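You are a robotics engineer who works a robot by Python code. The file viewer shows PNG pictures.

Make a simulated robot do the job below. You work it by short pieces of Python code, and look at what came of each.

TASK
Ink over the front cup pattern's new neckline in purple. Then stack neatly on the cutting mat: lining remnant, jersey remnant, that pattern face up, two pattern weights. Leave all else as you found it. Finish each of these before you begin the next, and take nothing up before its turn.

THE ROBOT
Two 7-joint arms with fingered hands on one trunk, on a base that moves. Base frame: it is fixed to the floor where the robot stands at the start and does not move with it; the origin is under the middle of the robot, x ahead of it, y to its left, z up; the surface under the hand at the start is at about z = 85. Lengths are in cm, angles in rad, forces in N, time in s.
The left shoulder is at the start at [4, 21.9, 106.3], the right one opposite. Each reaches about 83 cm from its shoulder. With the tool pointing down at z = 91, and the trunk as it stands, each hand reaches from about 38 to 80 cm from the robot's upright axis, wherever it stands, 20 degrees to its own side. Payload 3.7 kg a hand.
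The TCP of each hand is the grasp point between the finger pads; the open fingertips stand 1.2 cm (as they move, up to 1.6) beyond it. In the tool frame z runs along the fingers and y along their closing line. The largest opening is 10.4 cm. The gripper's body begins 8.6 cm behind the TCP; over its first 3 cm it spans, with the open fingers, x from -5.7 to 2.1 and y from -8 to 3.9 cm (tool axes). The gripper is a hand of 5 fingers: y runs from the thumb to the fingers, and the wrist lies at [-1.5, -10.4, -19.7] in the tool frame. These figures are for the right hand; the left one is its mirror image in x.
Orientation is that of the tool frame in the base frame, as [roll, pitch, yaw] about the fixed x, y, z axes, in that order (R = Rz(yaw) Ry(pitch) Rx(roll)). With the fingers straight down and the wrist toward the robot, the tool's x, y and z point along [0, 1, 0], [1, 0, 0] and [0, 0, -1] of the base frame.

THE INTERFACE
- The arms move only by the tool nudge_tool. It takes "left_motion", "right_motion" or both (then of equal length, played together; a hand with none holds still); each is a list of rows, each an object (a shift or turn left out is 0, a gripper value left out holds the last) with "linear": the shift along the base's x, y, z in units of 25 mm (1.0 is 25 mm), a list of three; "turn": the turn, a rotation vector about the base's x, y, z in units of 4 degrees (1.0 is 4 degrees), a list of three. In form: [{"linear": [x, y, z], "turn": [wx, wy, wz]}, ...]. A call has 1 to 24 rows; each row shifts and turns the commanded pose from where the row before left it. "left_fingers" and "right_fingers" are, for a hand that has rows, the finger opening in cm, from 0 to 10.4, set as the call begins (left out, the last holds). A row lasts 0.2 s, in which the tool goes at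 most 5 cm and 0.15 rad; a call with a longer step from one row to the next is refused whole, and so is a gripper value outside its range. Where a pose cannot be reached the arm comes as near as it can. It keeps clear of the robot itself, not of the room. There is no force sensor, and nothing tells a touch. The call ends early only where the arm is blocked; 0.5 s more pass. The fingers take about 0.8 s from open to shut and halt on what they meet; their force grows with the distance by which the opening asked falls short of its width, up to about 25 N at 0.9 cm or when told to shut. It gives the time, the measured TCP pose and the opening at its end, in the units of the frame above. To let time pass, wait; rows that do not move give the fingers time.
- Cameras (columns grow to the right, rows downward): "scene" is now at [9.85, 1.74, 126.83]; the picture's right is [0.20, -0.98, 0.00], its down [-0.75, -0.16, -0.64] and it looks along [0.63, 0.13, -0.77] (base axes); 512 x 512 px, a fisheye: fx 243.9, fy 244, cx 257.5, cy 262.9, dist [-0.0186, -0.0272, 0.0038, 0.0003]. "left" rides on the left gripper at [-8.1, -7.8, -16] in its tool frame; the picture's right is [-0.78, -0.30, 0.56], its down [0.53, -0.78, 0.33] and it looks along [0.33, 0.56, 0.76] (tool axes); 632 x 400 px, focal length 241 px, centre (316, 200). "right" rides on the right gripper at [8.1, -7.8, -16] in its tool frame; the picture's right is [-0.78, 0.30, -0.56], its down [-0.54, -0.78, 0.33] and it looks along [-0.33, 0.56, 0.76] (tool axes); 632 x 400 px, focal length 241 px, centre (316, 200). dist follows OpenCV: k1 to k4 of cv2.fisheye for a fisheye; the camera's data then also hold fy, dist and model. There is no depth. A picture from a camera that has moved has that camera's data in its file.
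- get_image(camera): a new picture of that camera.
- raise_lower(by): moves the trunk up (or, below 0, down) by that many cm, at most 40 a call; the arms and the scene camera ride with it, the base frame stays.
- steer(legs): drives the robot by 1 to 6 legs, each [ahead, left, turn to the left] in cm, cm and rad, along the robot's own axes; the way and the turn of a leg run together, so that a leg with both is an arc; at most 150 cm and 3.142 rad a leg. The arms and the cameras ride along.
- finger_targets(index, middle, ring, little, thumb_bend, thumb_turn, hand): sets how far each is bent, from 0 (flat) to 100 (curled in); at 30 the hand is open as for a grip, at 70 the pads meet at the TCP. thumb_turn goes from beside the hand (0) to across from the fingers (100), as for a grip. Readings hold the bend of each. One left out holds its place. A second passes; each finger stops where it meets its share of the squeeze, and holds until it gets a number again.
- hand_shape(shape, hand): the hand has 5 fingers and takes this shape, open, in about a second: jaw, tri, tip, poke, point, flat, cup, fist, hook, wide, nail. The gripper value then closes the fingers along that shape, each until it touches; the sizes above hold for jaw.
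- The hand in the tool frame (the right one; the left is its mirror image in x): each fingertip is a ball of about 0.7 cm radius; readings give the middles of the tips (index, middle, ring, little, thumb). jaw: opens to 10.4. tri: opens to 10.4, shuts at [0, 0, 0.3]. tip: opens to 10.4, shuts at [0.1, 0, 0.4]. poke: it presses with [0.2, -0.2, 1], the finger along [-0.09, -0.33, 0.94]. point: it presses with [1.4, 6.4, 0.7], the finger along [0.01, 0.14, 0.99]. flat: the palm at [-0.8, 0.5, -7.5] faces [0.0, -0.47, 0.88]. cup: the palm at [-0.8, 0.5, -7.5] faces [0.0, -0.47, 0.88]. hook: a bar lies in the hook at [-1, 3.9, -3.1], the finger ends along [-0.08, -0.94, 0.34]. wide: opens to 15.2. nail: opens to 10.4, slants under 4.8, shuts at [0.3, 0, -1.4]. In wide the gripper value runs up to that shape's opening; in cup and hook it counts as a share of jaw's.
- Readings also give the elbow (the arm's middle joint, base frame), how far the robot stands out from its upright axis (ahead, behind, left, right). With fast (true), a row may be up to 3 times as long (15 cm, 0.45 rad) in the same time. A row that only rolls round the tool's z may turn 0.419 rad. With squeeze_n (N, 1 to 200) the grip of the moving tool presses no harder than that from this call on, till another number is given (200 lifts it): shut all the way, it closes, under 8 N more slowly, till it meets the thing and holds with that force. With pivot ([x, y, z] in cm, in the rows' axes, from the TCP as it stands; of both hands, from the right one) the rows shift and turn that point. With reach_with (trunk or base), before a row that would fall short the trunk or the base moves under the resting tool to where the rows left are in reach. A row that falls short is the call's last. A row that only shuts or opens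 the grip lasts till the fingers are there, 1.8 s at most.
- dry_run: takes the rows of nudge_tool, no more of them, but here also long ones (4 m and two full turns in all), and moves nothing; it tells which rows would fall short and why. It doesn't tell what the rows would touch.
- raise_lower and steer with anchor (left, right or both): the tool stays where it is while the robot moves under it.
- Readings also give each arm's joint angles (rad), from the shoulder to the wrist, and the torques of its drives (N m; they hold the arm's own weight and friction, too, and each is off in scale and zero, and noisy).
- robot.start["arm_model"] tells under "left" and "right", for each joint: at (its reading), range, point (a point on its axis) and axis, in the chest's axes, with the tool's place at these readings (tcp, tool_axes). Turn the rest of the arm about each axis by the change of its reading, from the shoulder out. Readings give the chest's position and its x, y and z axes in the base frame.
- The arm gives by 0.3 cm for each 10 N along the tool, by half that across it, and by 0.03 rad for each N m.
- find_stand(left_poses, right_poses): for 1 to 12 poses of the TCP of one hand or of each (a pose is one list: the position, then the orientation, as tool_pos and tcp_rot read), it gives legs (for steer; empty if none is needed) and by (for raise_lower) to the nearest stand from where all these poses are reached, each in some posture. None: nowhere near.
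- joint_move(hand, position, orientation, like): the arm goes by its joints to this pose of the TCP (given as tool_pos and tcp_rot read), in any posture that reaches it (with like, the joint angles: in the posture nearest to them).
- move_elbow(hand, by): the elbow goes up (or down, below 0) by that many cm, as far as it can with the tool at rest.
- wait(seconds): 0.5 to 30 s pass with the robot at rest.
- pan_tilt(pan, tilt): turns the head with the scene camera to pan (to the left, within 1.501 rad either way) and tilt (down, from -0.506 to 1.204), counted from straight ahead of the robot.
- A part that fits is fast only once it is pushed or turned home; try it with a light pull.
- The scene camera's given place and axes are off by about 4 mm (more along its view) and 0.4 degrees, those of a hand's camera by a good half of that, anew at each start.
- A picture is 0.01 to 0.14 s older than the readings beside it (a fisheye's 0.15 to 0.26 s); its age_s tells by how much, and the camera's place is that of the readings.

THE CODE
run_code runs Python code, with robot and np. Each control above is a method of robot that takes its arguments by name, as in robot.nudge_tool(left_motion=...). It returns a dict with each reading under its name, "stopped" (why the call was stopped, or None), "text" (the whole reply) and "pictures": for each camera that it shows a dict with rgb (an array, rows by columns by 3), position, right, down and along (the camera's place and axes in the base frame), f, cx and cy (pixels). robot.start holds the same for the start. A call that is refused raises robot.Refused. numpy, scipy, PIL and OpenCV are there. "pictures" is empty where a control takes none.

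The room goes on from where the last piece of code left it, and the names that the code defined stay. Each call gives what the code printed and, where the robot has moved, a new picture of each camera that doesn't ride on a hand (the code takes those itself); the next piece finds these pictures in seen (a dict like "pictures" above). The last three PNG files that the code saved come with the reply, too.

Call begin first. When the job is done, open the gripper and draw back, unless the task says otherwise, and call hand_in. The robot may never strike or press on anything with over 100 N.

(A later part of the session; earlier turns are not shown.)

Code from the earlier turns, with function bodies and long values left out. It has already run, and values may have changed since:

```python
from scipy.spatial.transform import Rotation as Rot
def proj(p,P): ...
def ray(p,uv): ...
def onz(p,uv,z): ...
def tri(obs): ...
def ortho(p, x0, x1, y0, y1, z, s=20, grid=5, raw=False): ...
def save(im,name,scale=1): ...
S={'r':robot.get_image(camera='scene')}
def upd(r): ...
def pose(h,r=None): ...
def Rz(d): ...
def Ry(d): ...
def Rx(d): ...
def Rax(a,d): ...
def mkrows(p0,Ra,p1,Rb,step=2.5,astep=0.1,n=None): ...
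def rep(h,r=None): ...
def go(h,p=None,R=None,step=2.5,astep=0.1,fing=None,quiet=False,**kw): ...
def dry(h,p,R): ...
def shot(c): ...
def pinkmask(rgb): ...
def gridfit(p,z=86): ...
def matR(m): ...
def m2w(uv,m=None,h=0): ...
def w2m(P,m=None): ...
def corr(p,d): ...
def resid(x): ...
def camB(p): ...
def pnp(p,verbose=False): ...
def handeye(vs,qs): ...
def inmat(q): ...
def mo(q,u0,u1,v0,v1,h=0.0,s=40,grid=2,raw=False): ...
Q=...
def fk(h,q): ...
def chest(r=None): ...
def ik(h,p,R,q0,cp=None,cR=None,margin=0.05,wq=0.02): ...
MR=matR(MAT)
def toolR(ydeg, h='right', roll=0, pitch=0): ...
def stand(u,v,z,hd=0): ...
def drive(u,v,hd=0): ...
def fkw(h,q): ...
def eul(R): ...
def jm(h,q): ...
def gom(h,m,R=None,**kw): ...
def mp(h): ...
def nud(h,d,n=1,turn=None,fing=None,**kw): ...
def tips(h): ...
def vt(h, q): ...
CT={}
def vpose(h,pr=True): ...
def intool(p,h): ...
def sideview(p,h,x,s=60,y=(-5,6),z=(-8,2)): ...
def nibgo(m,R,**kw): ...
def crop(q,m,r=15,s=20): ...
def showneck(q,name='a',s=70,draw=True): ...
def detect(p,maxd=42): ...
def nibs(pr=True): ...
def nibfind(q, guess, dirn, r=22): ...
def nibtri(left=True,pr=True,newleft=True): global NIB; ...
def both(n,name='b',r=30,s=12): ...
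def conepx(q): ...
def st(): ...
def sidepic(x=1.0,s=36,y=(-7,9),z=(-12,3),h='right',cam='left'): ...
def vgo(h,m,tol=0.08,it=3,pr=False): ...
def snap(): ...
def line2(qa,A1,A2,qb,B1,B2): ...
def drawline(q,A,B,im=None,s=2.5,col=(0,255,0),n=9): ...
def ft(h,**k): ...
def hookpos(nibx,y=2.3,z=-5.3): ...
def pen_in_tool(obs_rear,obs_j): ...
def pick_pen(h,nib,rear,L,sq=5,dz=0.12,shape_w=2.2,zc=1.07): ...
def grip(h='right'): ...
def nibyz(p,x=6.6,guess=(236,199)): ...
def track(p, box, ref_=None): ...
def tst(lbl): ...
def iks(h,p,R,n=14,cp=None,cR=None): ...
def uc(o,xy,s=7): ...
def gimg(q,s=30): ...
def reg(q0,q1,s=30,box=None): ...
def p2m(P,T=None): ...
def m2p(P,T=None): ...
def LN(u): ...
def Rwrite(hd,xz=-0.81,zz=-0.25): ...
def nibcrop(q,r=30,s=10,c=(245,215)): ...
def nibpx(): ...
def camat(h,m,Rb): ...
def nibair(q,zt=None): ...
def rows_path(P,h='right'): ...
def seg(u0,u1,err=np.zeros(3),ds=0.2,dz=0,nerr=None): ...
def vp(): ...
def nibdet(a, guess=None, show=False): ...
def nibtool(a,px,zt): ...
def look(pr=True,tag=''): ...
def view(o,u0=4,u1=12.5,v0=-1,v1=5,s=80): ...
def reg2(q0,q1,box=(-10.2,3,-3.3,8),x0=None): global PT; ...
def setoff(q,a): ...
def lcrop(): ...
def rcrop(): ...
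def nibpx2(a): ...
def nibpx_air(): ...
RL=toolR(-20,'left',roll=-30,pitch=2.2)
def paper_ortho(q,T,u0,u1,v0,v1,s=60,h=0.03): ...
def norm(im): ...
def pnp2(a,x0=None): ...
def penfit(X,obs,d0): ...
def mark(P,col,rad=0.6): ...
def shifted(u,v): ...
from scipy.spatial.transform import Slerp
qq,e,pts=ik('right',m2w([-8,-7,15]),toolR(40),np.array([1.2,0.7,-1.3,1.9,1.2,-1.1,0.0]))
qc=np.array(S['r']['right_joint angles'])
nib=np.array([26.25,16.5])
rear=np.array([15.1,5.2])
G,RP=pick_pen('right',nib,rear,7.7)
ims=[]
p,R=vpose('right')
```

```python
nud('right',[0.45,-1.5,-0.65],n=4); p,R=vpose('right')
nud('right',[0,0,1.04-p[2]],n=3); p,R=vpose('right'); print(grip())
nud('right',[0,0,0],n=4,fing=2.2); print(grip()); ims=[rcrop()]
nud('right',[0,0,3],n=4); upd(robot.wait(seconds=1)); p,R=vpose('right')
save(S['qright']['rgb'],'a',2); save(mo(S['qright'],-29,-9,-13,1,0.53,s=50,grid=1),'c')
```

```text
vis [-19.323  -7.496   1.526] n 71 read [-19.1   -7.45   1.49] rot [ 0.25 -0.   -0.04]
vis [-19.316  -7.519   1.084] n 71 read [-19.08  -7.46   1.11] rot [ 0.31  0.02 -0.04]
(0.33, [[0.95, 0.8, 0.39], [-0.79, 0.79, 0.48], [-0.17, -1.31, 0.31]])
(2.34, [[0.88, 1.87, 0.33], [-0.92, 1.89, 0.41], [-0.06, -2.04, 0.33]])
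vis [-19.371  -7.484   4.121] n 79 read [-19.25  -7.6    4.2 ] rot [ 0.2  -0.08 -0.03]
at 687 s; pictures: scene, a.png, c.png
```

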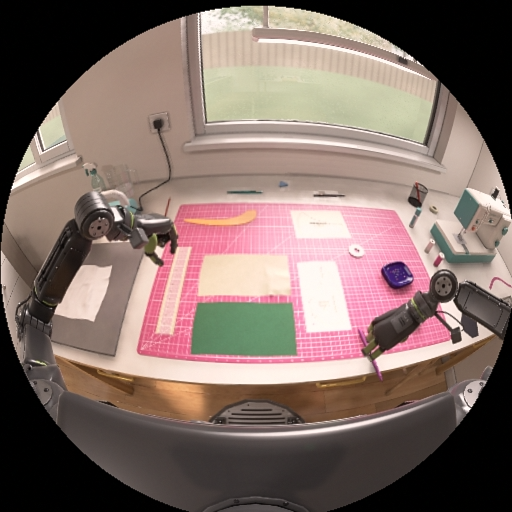

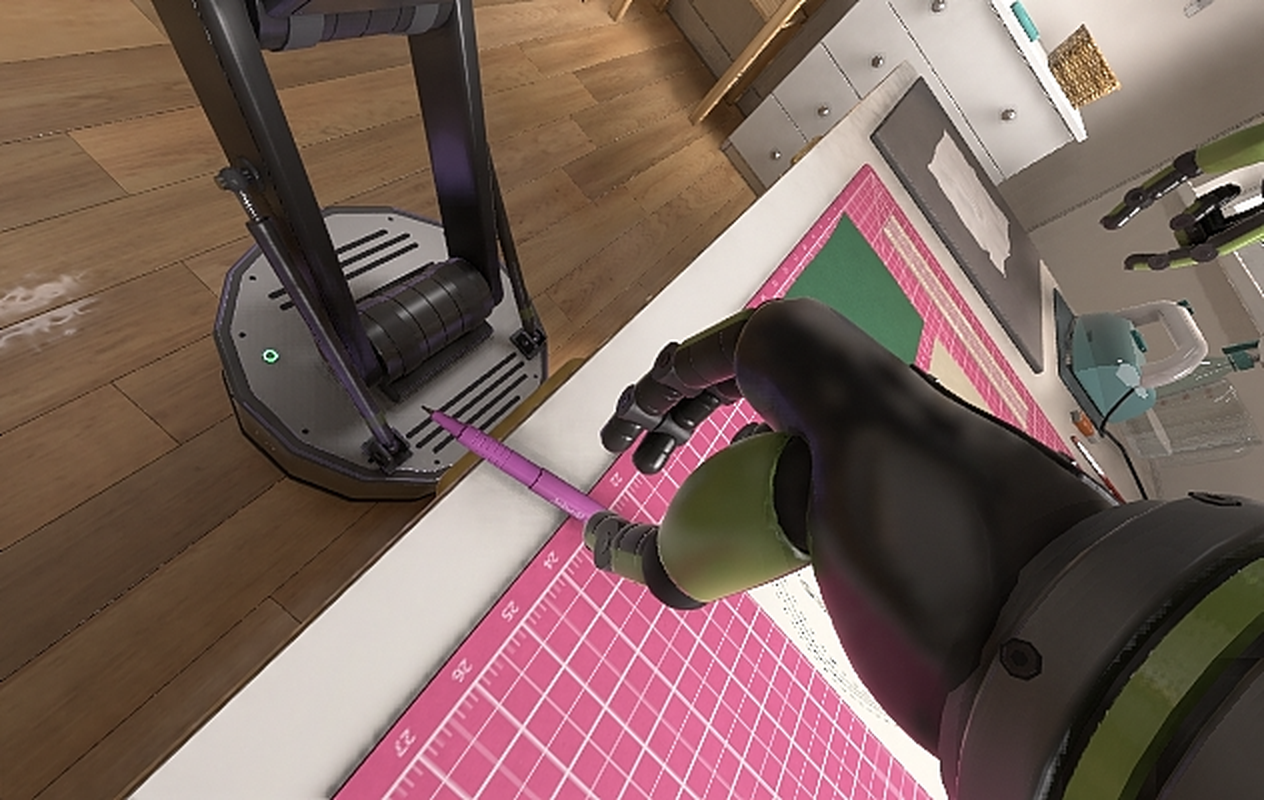

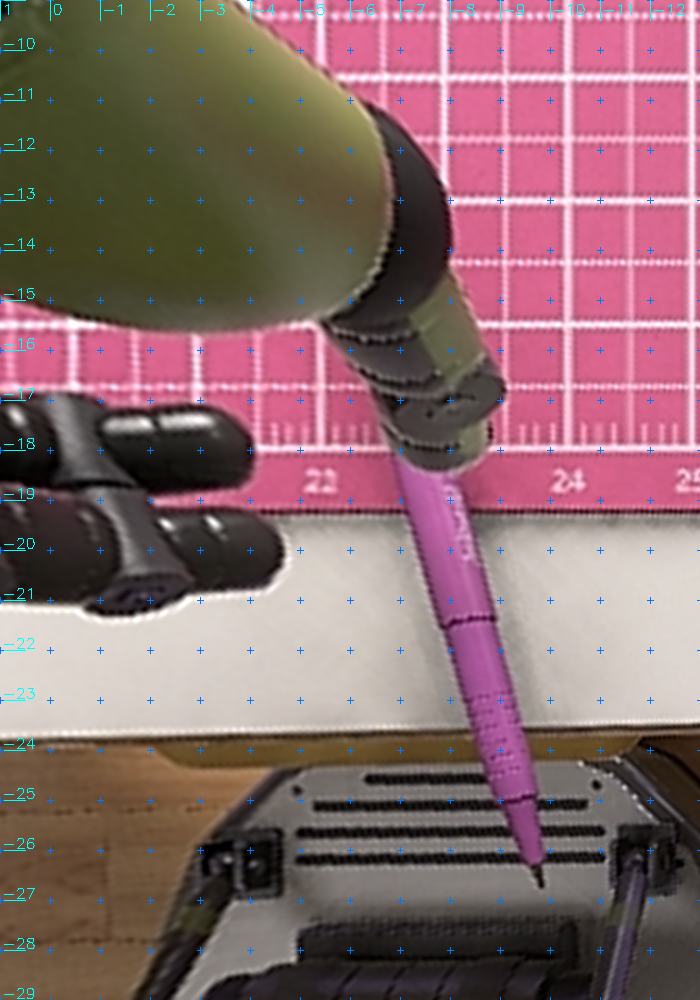

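```python
gom('right',[-14,-7,14],toolR(100),step=2.5,quiet=True)
drive(-47.7,6.5); rep('right'); rep('left')
qc=np.array(S['r']['right_joint angles'])
qq,e,pts=ik('right',m2w([-6,-8,15]),Rwrite(173),np.array([1.3,0.85,-1.55,1.6,-0.75,1.1,-0.1])); print(np.round(qq,2),e)
for t in np.linspace(0,1,7):
    pw,Rw,pts=fkw('right',qc+(qq-qc)*t); print(np.round(w2m(pw),1),np.round(w2m(pw+Rw@[8.1,-7.8,-16]),1),np.round(w2m(pts[3]),0))
```

```text
stop None at [-48.    6.9   0. ] 0.30753791433763167 [10.42, 31.58, 120.36]
right [34.78, -1.84, 99.16] [3.139, 0.002, 3.113] w 2.26 q [1.066, 1.47, -1.086, 2.094, 2.119, -1.316, -1.206] elb [8.22, -22.21, 119.07] stop None
left [58.76, 42.92, 101.38] [-3.14, -0.007, 0.844] w 2.69 q [0.82, 0.942, -0.607, 2.124, 1.114, -1.442, 0.353] elb [38.71, 73.77, 108.28] stop None
[ 1.31  1.09 -1.49  1.72 -0.68  1.25 -0.28] 7.536094084675316e-06
[-17.  -21.4  13.8] [-23.6 -30.6  29.8] [-39. -47.  33.]
[ -3.  -23.8  13. ] [-18.3 -28.4  24.3] [-37. -46.  32.]
[  7.7 -24.5  18.7] [-11.5 -27.7  20.9] [-35. -46.  32.]
[ 11.7 -20.3  26.4] [ -5.5 -26.9  19.9] [-33. -45.  31.]
[  8.7 -12.6  29.7] [ -1.9 -25.6  19.7] [-31. -45.  31.]
[ 1.3 -6.6 25.1] [ -0.6 -24.9  18.4] [-29. -44.  31.]
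[-6. -8. 15.] [  0.  -26.5  16.6] [-28. -43.  31.]
at 690 s; pictures: scene
```

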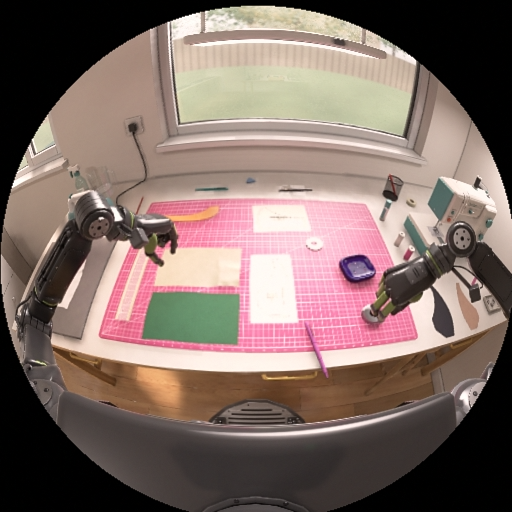

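```python
for t in (0.35,0.7,1.0): jm('right',qc+(qq-qc)*t)
gom('left',[9.0,8,7],RL,step=2,quiet=True)
gom('left',[9.0,7.3,1.9],RL,step=0.8,quiet=True)
p,R=vgo('left',[8.95,7.1,1.5],it=2); Q['g0']=S['qleft']
print(reg(Q['b'],Q['g0'],box=(-4.5,11.3,0,5.0)))
NIB=np.array([6.65,-0.7,0.6])
RA=Rwrite(195); RC=Rwrite(173)
nibgo(np.r_[LN(7),2.0],RA,step=1.5,quiet=True); rep('right')
nibgo(np.r_[LN(10.2),1.0],RA,step=0.8,quiet=True); rep('right')
p,R=vp(); print(np.round(p+R@NIB-np.r_[LN(10.2),1.0],2),S['qright']['res'],S['qright']['n'],'cam',np.round(p+R@CT['right'][0],1))
vpose('left'); save(S['qleft']['rgb'],'a',2); save(S['qright']['rgb'],'b',2)
```

```text
right [58.98, -9.99, 104.99] [-3.134, 1.034, 2.702] w 2.26 q [1.098, 1.339, -1.168, 1.962, 1.162, -0.426, -0.915] elb [11.83, -22.28, 117.15] stop None
right [60.89, 3.35, 115.04] [-0.625, 1.306, -0.398] w 2.28 q [1.199, 1.206, -1.323, 1.841, 0.141, 0.478, -0.545] elb [16.08, -21.17, 116.4] stop None
right [48.52, 9.11, 100.6] [-2.01, 0.947, -0.858] w 2.28 q [1.283, 1.1, -1.447, 1.733, -0.688, 1.257, -0.267] elb [19.68, -20.27, 115.94] stop None
vis [8.93  7.149 1.537] n 229 read [8.81 7.28 1.51] rot [-0.02 -0.03  0.09]
(array([-0.2342933 ,  0.48198674,  0.00246986]), np.float64(0.9667465379923219))
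right [58.49, 16.49, 92.52] [-2.018, 0.94, -0.466] w 2.28 q [1.269, 0.38, -1.503, 0.799, -0.785, 1.7, -0.681] elb [36.34, -6.05, 111.39] stop None
right [61.79, 16.58, 91.54] [-2.01, 0.948, -0.478] w 2.28 q [1.281, 0.096, -1.51, 0.22, -0.817, 1.89, -0.892] elb [39.45, 2.4, 111.5] stop None
[-0.04  0.19 -0.11] 0.05808046014885804 118 cam [ 17.9 -12.6   7.7]
vis [8.951 7.237 1.494] n 147 read [8.98 7.36 1.61] rot [ 0.07 -0.12 -0.09]
at 706 s; pictures: scene, a.png, b.png
```

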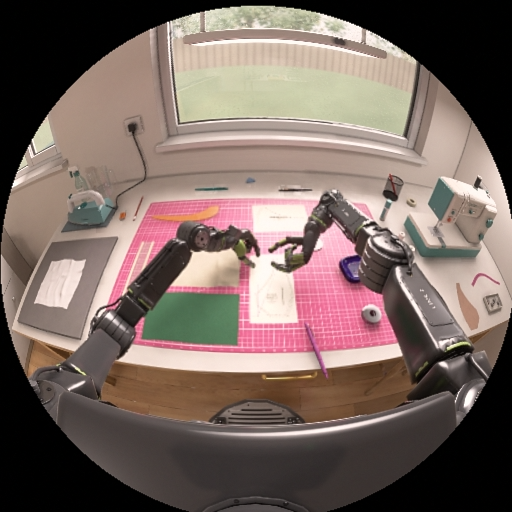

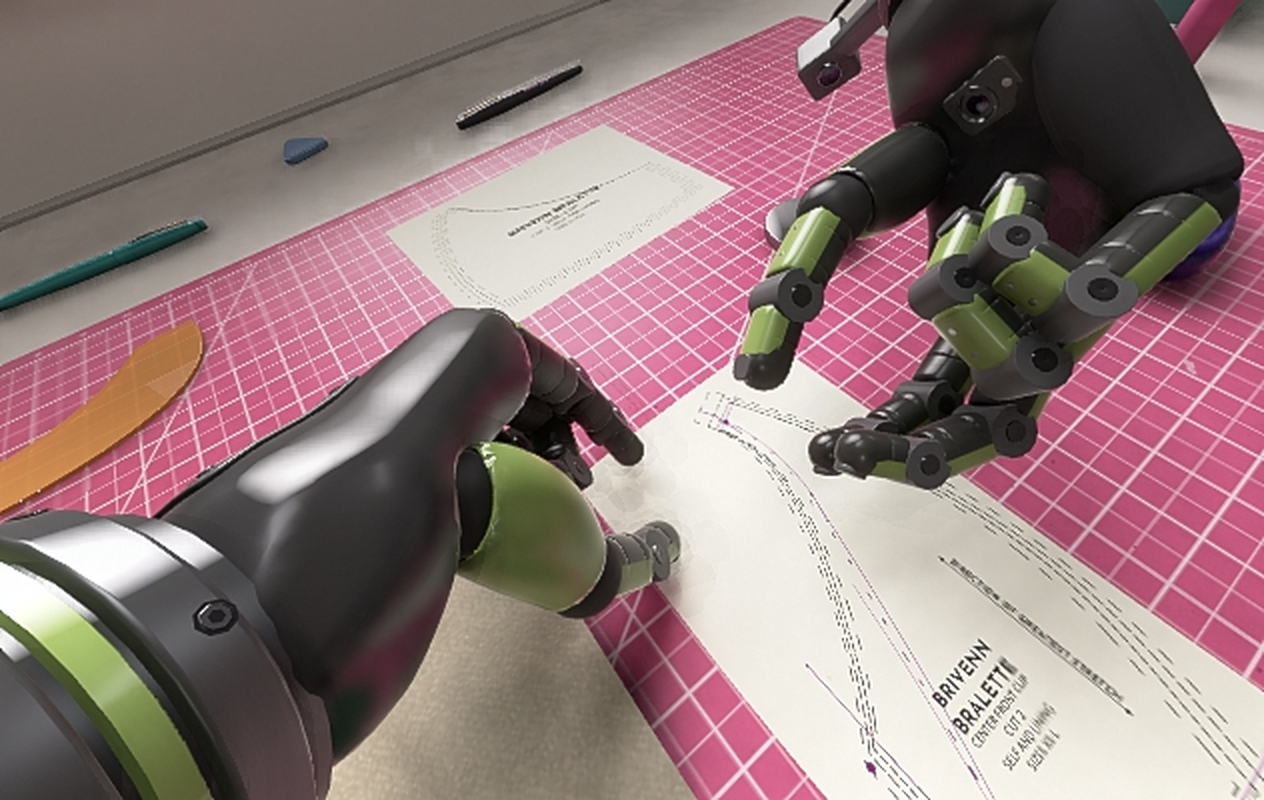

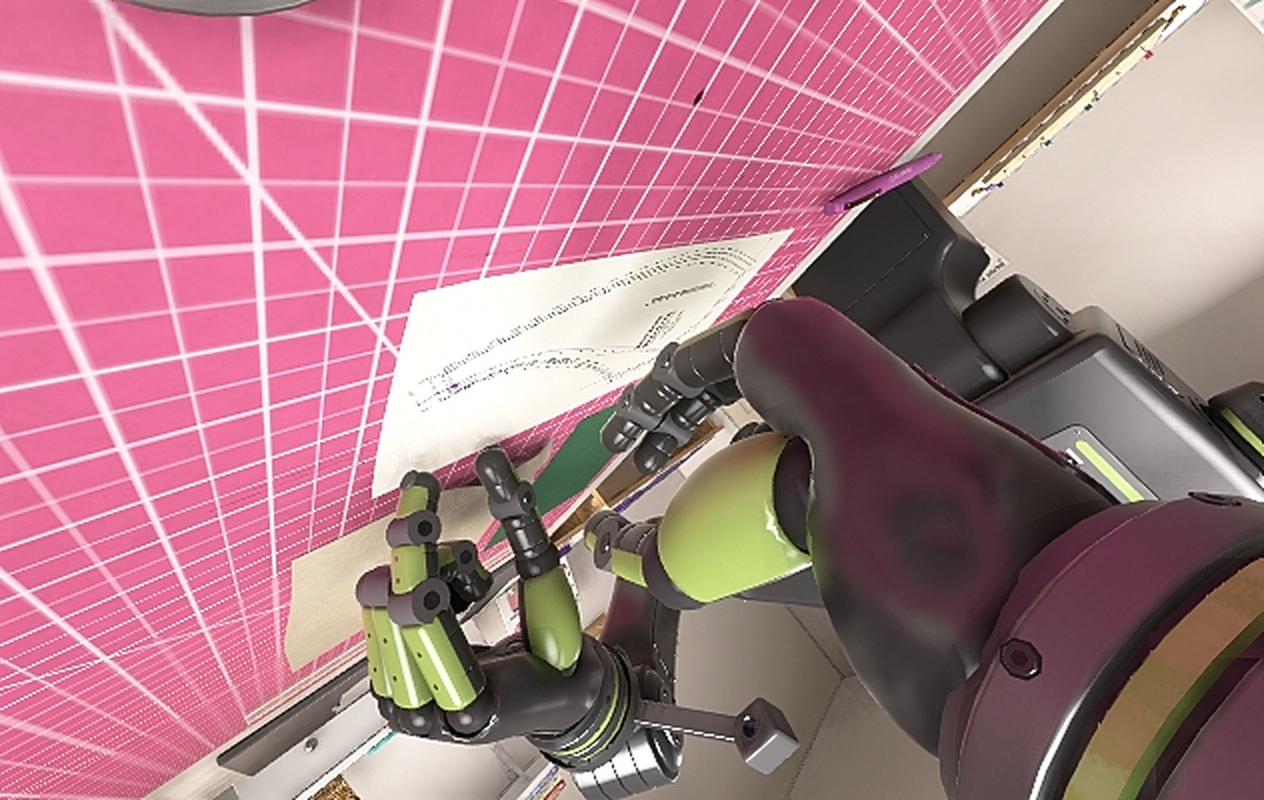

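```python
cp,cR=chest(); print(w2m(cp))
def shifted(du,dv): return cp+MR@np.array([du,dv,0])
for du,dv in ((0,0),(2.5,0),(2.5,-4),(3.5,0)):
    c2=shifted(du,dv); print(du,dv)
    for hd,u in ((188,10.2),(195,10.2),(173,-8.67)):
        Rb=Rwrite(hd); q_,e,pts=ik('right',m2w(np.r_[LN(u),0])-Rb@NIB,Rb,np.array([1.28,0.5,-1.5,1.,-0.75,1.4,-0.5]),c2,cR); print('   ',hd,u,np.round(q_,2),round(e,2))
    q_,e,pts=ik('right',m2w([-20.4,-8.1,0.8]),toolR(105.3),np.array([1.8,0.9,-2.4,2.2,-1.2,0.45,2.1]),c2,cR); print('    edge',np.round(q_,2),round(e,2),np.round(w2m(pts[3])))
```

```text
[-47.45531425   6.59281501  34.88488371]
0 0
    188 10.2 [ 1.25  0.28 -1.52  0.58 -0.75  1.66 -0.71] 0.0
    195 10.2 [ 1.25  0.13 -1.43  0.3  -0.9   1.85 -0.86] 0.41
    173 -8.67 [ 1.16  0.79 -1.67  1.92 -0.97  0.71 -0.07] 0.0
    edge [ 1.8   0.94 -2.43  2.21 -1.2   0.48  2.08] 0.0 [-24. -40.  38.]
2.5 0
    188 10.2 [ 1.23  0.4  -1.52  0.85 -0.75  1.54 -0.62] 0.0
    195 10.2 [ 1.25  0.3  -1.54  0.64 -0.77  1.72 -0.75] 0.0
    173 -8.67 [ 1.15  0.82 -1.7   2.01 -1.03  0.65 -0.01] 0.0
    edge [ 1.84  0.95 -2.51  2.3  -1.32  0.42  2.18] 0.0 [-22. -40.  38.]
2.5 -4
    188 10.2 [ 1.23  0.33 -1.52  0.83 -0.75  1.5  -0.58] 0.0
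    195 10.2 [ 1.25  0.22 -1.54  0.62 -0.77  1.68 -0.72] 0.0
    173 -8.67 [ 1.17  0.69 -1.72  1.98 -1.1   0.59  0.11] 0.0
    edge [ 1.8   0.79 -2.46  2.3  -1.5   0.34  2.48] 0.0 [-18. -41.  39.]
3.5 0
    188 10.2 [ 1.22  0.44 -1.52  0.94 -0.75  1.51 -0.6 ] 0.0
    195 10.2 [ 1.25  0.35 -1.54  0.76 -0.77  1.67 -0.72] 0.0
    173 -8.67 [ 1.15  0.83 -1.71  2.04 -1.06  0.63  0.01] 0.0
    edge [ 1.83  0.96 -2.52  2.33 -1.4   0.42  2.24] 0.0 [-21. -41.  38.]
at 706 s; pictures: none, as the robot has not moved
```

```python
nud('right',[-6,-5,6],n=5); nud('left',[-3.5,0,5],n=4)
drive(-44.6,7.5); print(w2m(chest()[0]))
gom('right',[-2,-5,11],Rwrite(185),step=2,quiet=True); rep('right')
R1=toolR(105.3); sl=Slerp([0,1],Rot.from_matrix([R1,Rwrite(185)]))
for t,m in ((0.66,[-8,-6,10]),(0.33,[-14,-7,8]),(0,[-20.3,-8.1,4.5])):
    r=gom('right',m,sl(t).as_matrix(),step=1.5,astep=0.08,quiet=True); rep('right')
    if r['stopped']: break
gom('left',[9.0,7.3,2.5],RL,step=1.2,quiet=True); rep('left')
p,R=vpose('right'); save(S['qright']['rgb'],'a',2); save(mo(S['qright'],-29,-9,-13,1,0.53,s=50,grid=1),'c'); print(S['qright']['res'])
```

```text
stop None at [-44.5   7.    0. ] 0.13565057579838616 [14.2, 31.49, 120.53]
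[-43.91844337   7.1697857   35.10408507]
right [52.69, 11.13, 96.6] [-2.012, 0.946, -0.646] w 2.28 q [1.21, 0.904, -1.426, 1.525, -0.75, 1.433, -0.421] elb [28.37, -17.41, 113.04] stop None
right [46.52, 10.86, 95.37] [-2.857, 0.902, -1.859] w 2.28 q [1.255, 1.152, -1.531, 1.955, -0.82, 1.089, 0.391] elb [21.51, -20.88, 116.11] stop None
right [40.6, 11.6, 93.43] [3.104, 0.49, -2.584] w 2.28 q [1.367, 1.241, -1.705, 2.243, -1.093, 0.857, 1.318] elb [19.31, -21.59, 117.81] stop None
right [34.16, 11.78, 89.83] [3.139, -0.005, -3.083] w 2.28 q [1.382, 1.216, -1.836, 2.377, -1.452, 0.829, 2.285] elb [19.81, -21.49, 117.72] stop None
left [66.02, 20.82, 88.02] [3.096, 0.525, 0.995] w 2.7 q [0.674, 0.351, -0.74, 1.541, 0.892, -1.009, 0.483] elb [43.59, 57.91, 98.03] stop None
vis [-20.508  -8.112   4.455] n 80 read [-20.34  -8.03   4.4 ] rot [0.21 0.04 0.09]
0.03193278389917964
at 722 s; pictures: scene, a.png, c.png
```

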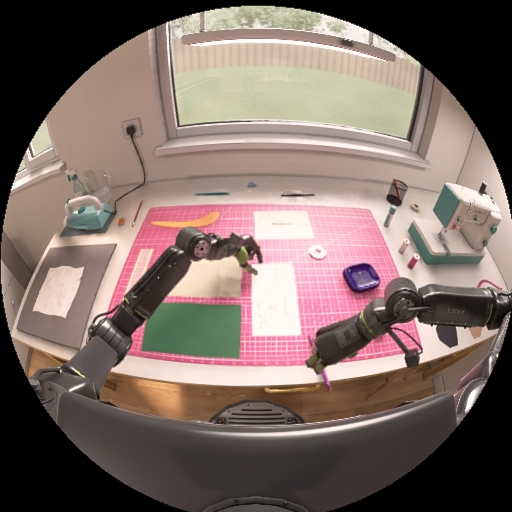

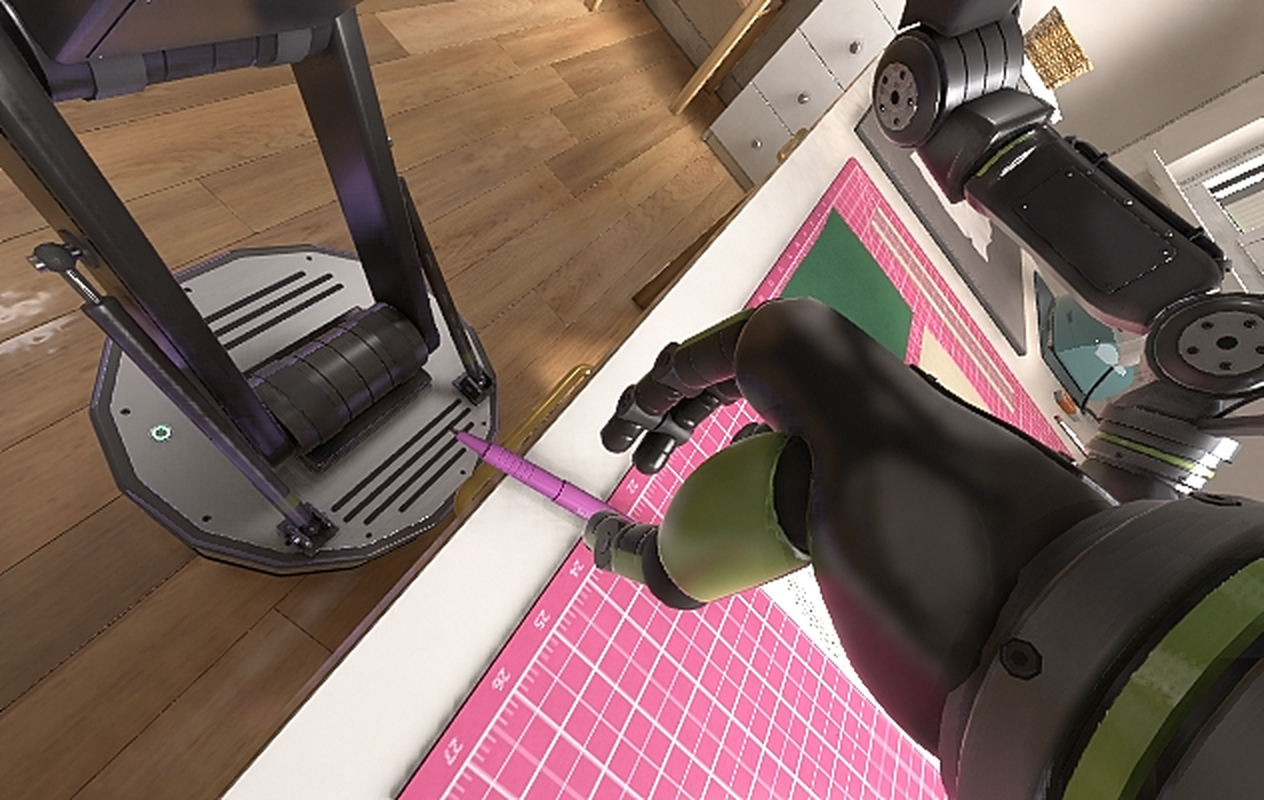

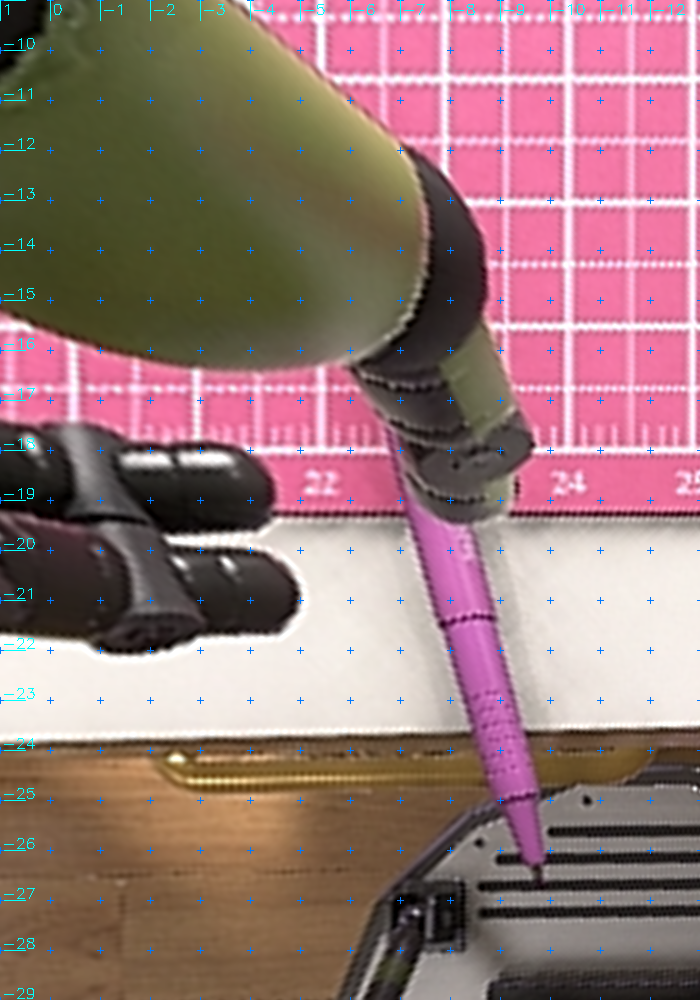

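```python
nib=np.array([-26.7,-9.8]); a_=np.array([np.cos(np.radians(195.3)),np.sin(np.radians(195.3))]); G=nib-6.7*a_+0.12*np.array([np.cos(np.radians(105)),np.sin(np.radians(105))]); print(G)
RP=toolR(103.5)
gom('right',[G[0]+0.17,G[1],2.0],RP,step=0.8,quiet=True)
p,R=vgo('right',[G[0],G[1],1.3],it=2)
nud('right',np.r_[G,0.78]-p,n=3); p,R=vpose('right'); print(np.round(np.array(S['r']['right_fingertips'])@R.T+p,2)); rep('right')
save(mo(S['qright'],-29,-15,-13,-3,0.53,s=60,grid=1),'c')
```

```text
[-20.26852358  -7.91613947]
vis [-20.27   -7.918   1.208] n 65 read [-20.03  -7.7    1.25] rot [ 0.12 -0.    0.01]
vis [-20.2    -7.944   0.946] n 64 read [-19.94  -7.96   0.92] rot [ 0.15 -0.04 -0.  ]
[[-21.5   -6.34   0.62]
 [-19.88  -5.99   0.57]
 [-17.6   -7.98   6.56]
 [-16.53  -7.95   7.16]
 [-19.78  -9.78   0.53]]
right [34.58, 11.77, 86.35] [-3.14, 0.0, -3.106] w 2.27 q [1.34, 1.175, -1.913, 2.323, -1.543, 0.738, 2.295] elb [20.77, -21.03, 116.6] stop None
at 726 s; pictures: scene, c.png
```

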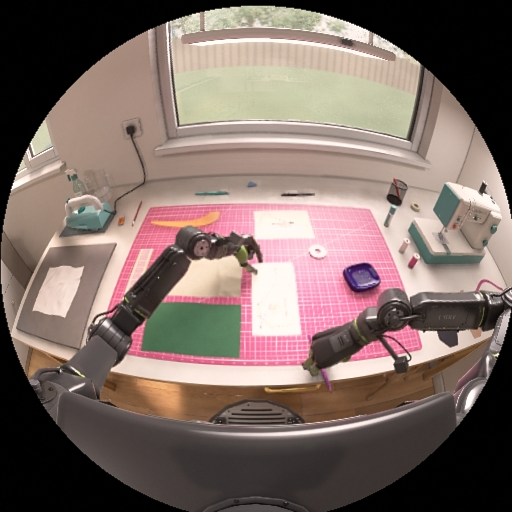

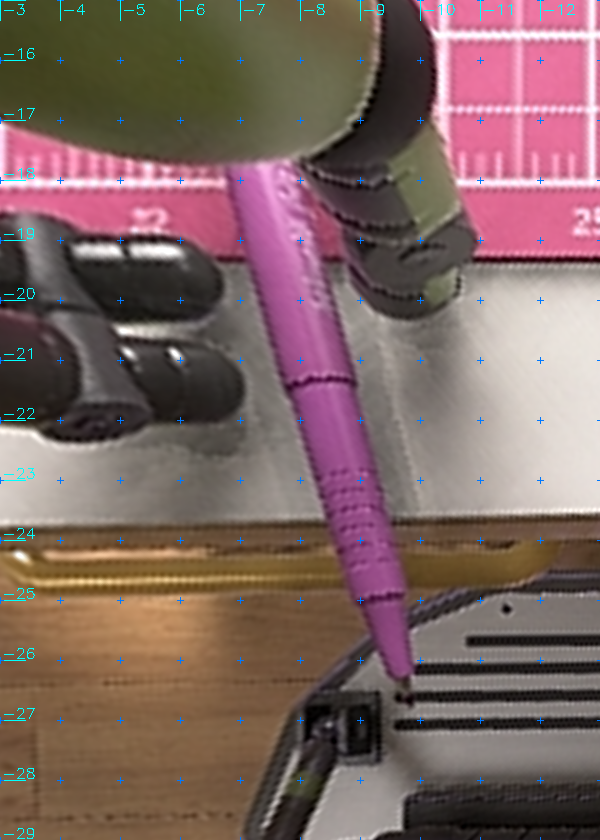

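```python
for k in range(3):
    d=np.array([-20.33,-7.96,0.76])-p
    if abs(d[2])<0.05 and np.linalg.norm(d)<0.15: break
    nud('right',d,n=2); p,R=vpose('right')
print(np.round(np.array(S['r']['right_fingertips'])@R.T+p,2),S['r']['right_joint torques'])
if p[2]<0.83:
    ims=[rcrop()]
    nud('right',[0,0,0],n=1,fing=0,squeeze_n=5); print(grip()); ims.append(rcrop())
    nud('right',[0,0,0.1],n=2); print(grip()); ims.append(rcrop())
    ft('right',little=100); ims.append(rcrop())
    nud('right',[0,0,1.2],n=5); print(grip()); ims.append(rcrop())
    nud('right',[3,0,0],n=6); print(grip()); ims.append(rcrop())
    save(np.vstack([np.hstack(ims[:3]),np.hstack(ims[3:])]),'b',1.5)
```

```text
vis [-20.271  -7.95    0.976] n 64 read [-20.07  -8.01   0.93] rot [0.12 0.11 0.04]
vis [-20.409  -7.997   0.771] n 61 read [-20.22  -8.     0.82] rot [0.08 0.08 0.04]
[[-21.71  -6.39   0.44]
 [-20.09  -6.04   0.39]
 [-17.82  -8.02   6.39]
 [-16.75  -7.99   6.99]
 [-19.94  -9.88   0.43]] [4.59, 0.48, 3.03, 0.84, 0.23, -0.33, -0.05]
(0.55, [[0.84, 1.01, 0.49], [-0.82, 1.08, 0.37], [-0.1, -1.53, 0.43]])
(0.39, [[0.9, 0.74, 0.4], [-0.91, 1.08, 0.38], [-0.02, -1.3, 0.4]])
{'little': 100} 0.91 [68.0, 68.0, 100.0, 100.0, 69.0, 100.0] [[0.98, 0.83, 0.62], [-0.77, 0.88, 0.38], [-2.45, -0.67, -6.34], [-3.61, -0.86, -6.71], [0.01, -1.43, 0.43]]
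(0.9, [[0.88, 0.68, 0.44], [-0.77, 0.88, 0.38], [-0.11, -1.52, 0.39]])
(0.9, [[0.88, 0.68, 0.44], [-0.77, 0.88, 0.38], [-0.11, -1.52, 0.39]])
at 733 s; pictures: scene, b.png
```

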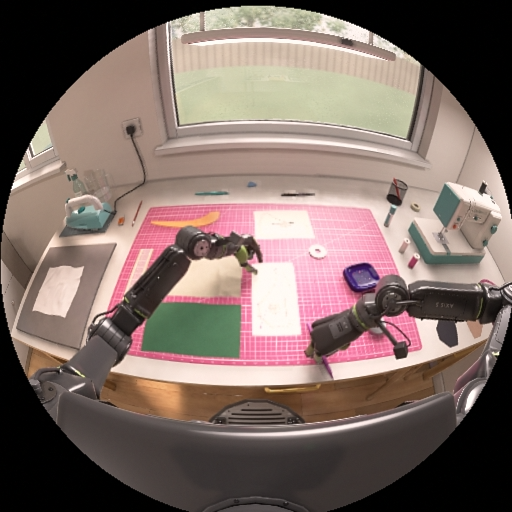

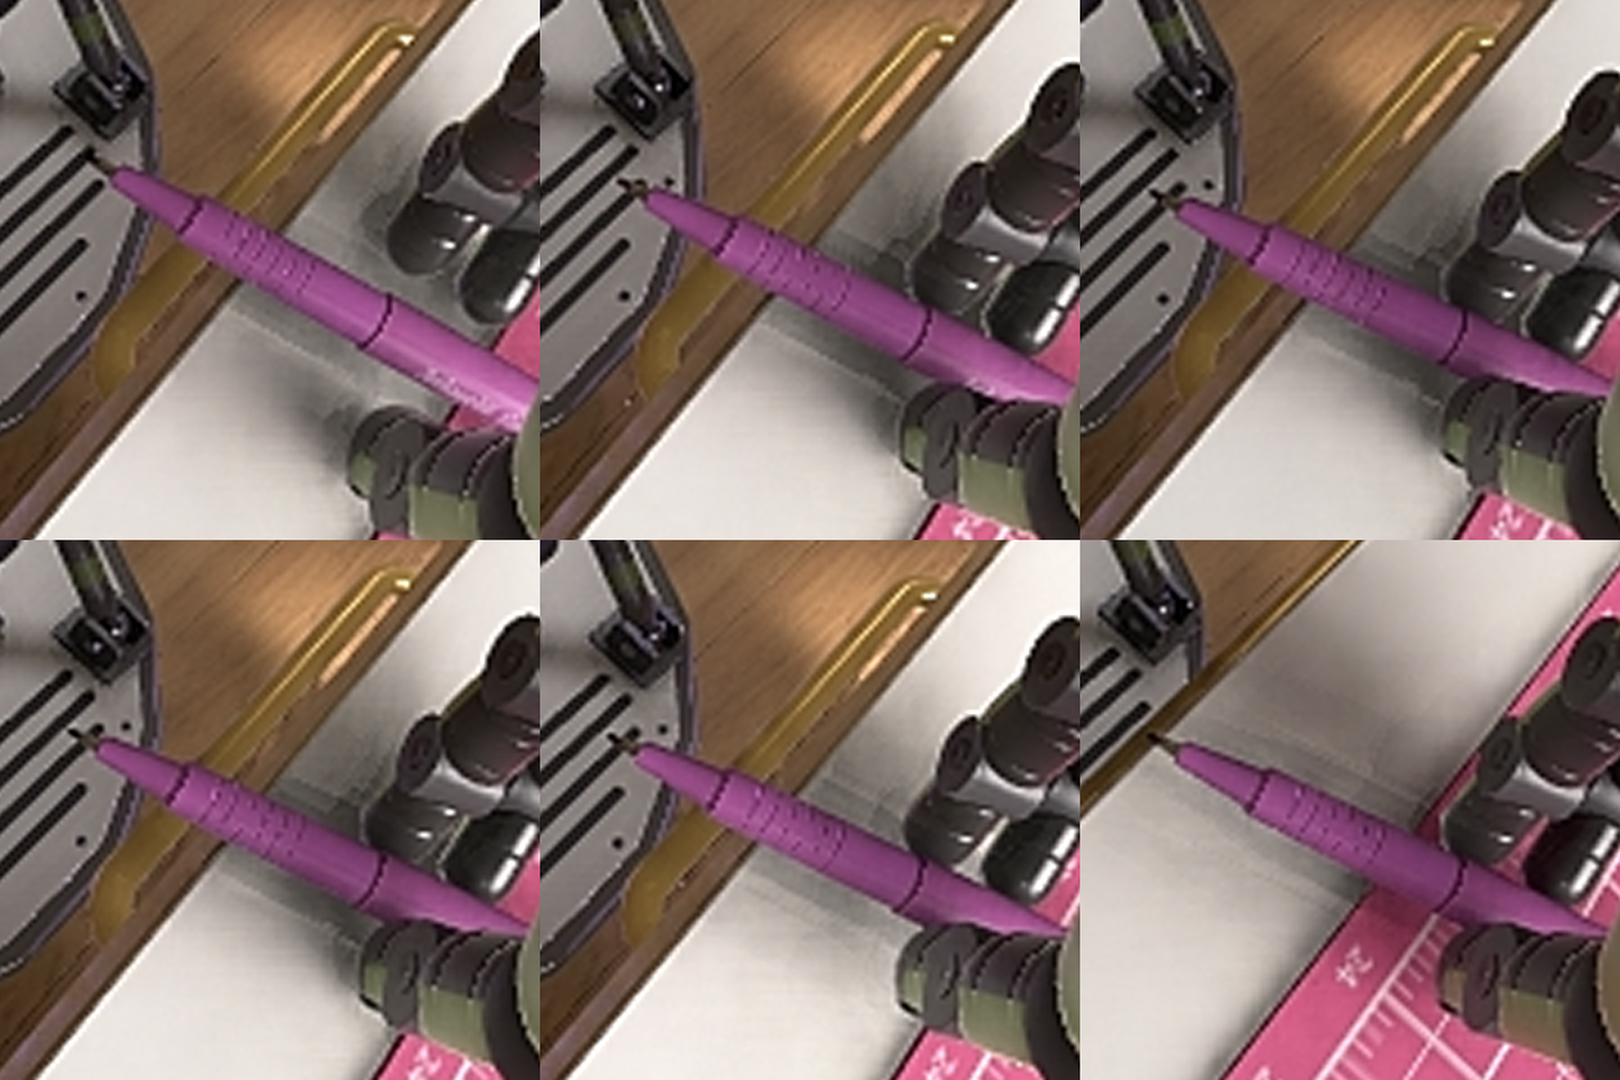

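```python
NIB=np.array([6.6,-0.85,0.5])
p0,R0_=pose('right'); sl=Slerp([0,1],Rot.from_matrix([R0_,RC])); ims=[]
for t,n in ((0.25,[-18,-11,2.0]),(0.5,[-12,-11,2.0]),(0.75,[-5,-10,2.0]),(1.0,[1,-7,2.0])):
    r=nibgo(n,sl(t).as_matrix(),step=0.7,astep=0.04,quiet=True); rep('right'); ims.append(rcrop()); print(grip(),np.round(nibpx2(S['rawright']),1))
    if r['stopped'] or S['r']['right_grip_width']<0.5: break
save(np.hstack(ims),'b',1.2)
vpose('left'); save(S['qleft']['rgb'],'a',2)
```

```text
right [40.98, 11.19, 90.28] [3.125, 0.364, -2.765] w 0.9 q [1.342, 1.203, -1.751, 2.238, -1.281, 0.78, 1.632] elb [20.17, -21.55, 117.17] stop None
(0.9, [[0.88, 0.68, 0.44], [-0.77, 0.88, 0.38], [-0.11, -1.52, 0.39]]) [231.7 209. ]
right [44.6, 11.13, 92.01] [-3.04, 0.705, -2.359] w 0.9 q [1.29, 1.21, -1.667, 2.129, -1.037, 0.813, 0.92] elb [19.92, -21.4, 116.55] stop None
(0.9, [[0.88, 0.68, 0.44], [-0.77, 0.88, 0.38], [-0.11, -1.52, 0.39]]) [231.6 209. ]
right [48.39, 10.57, 92.59] [-2.641, 0.955, -1.72] w 0.9 q [1.169, 1.155, -1.534, 1.927, -0.846, 0.956, 0.222] elb [20.97, -20.84, 114.79] stop None
(0.9, [[0.88, 0.68, 0.44], [-0.77, 0.88, 0.38], [-0.11, -1.52, 0.39]]) [231.8 209.1]
right [51.72, 11.2, 92.57] [-2.011, 0.939, -0.853] w 0.9 q [1.086, 1.012, -1.429, 1.679, -0.789, 1.152, -0.361] elb [24.28, -19.09, 111.79] stop None
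(0.9, [[0.88, 0.68, 0.44], [-0.77, 0.88, 0.38], [-0.11, -1.52, 0.39]]) [231.5 209.2]
vis [9.096 7.158 2.55 ] n 205 read [9.15 7.42 2.61] rot [ 0.01 -0.1   0.01]
at 745 s; pictures: scene, b.png, a.png
```

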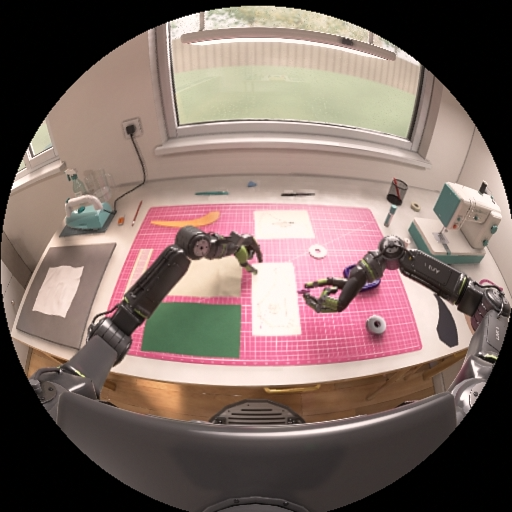

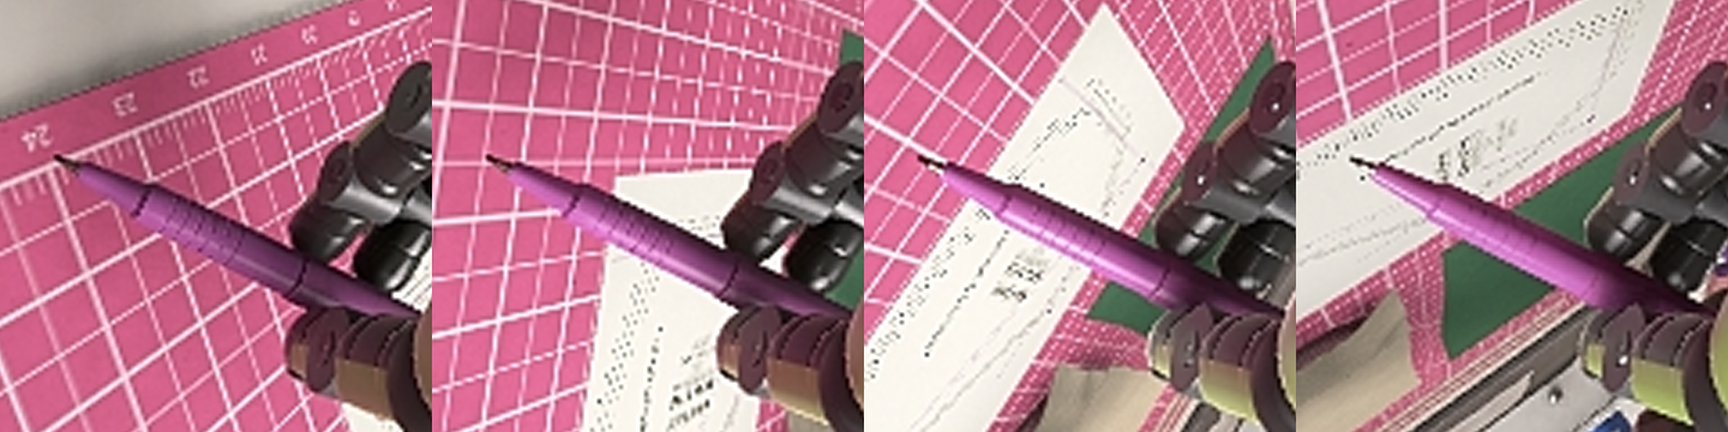

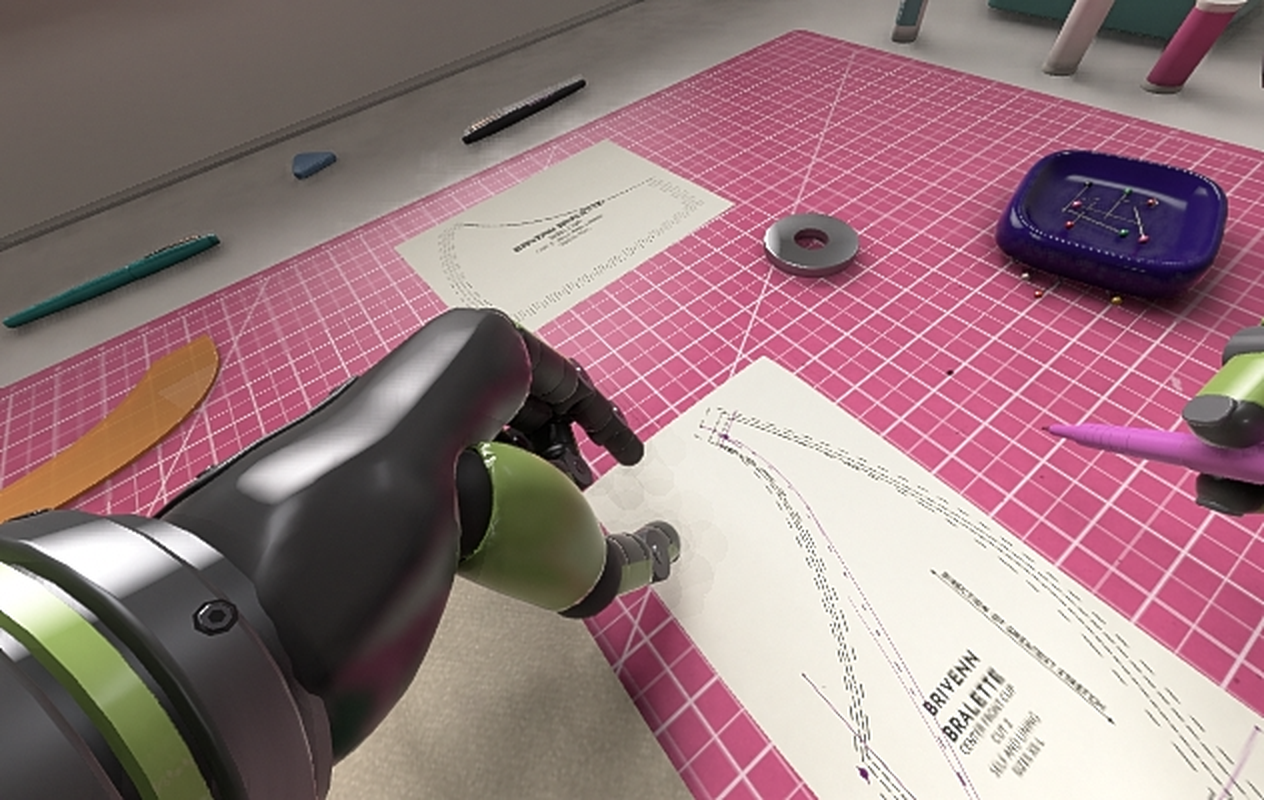

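```python
p,R=vgo('left',[8.95,7.1,1.5],it=2)
nud('left',[0,0,-0.4],n=3); p,R=vpose('left'); t0=S['r']['left_joint torques']
nud('left',[0,0,1.15-p[2]-0.25],n=2); p,R=vpose('left'); print(t0,S['r']['left_joint torques']); Q['g1']=S['qleft']
T_,c_=reg(Q['b'],Q['g1'],box=(-4.5,11.3,0,5.0)); print(T_,c_); PT=T_
RA=Rwrite(193)
nibgo([6,-3,1.8],RA,step=0.7,astep=0.04,quiet=True)
nibgo([7.5,-0.2,0.9],RA,step=0.5,quiet=True); rep('right'); print(grip())
p,R=vp(); vpose('left'); c=p+R@NIB; print(c,S['qright']['res'],S['qleft']['res'])
il,ol=crop(S['qleft'],c,r=15,s=24); ir,orr=crop(S['qright'],c,r=15,s=24); save(np.hstack([il,ir]),'b'); save(S['qleft']['rgb'],'a',2)
```

```text
vis [8.858 7.097 1.392] n 208 read [8.92 7.31 1.34] rot [ 0.01 -0.08  0.01]
vis [8.871 7.166 1.219] n 216 read [8.98 7.41 1.13] rot [-0.01 -0.13 -0.  ]
vis [8.944 7.27  1.145] n 221 read [9.06 7.5  1.26] rot [ 0.1  -0.02  0.12]
[9.5, 0.88, 4.17, 5.16, 0.08, 0.77, -0.11] [8.52, 0.01, 2.33, 3.36, -0.29, 0.15, -0.2]
[-0.23122784  0.48265685  0.00295929] 0.9699810058154789
right [58.81, 14.97, 91.29] [-2.007, 0.938, -0.504] w 0.95 q [1.199, 0.538, -1.466, 1.037, -0.806, 1.59, -0.623] elb [36.27, -10.0, 110.35] stop None
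(0.95, [[0.88, 0.68, 0.44], [-0.77, 0.88, 0.38], [-0.11, -1.52, 0.39]])
vis [8.886 7.158 1.237] n 140 read [8.9  7.26 1.22] rot [ 0.16 -0.16  0.07]
[ 7.39454701 -0.23076422  0.90500456] 0.07036904341441641 0.04825921003636324
at 752 s; pictures: scene, b.png, a.png
```

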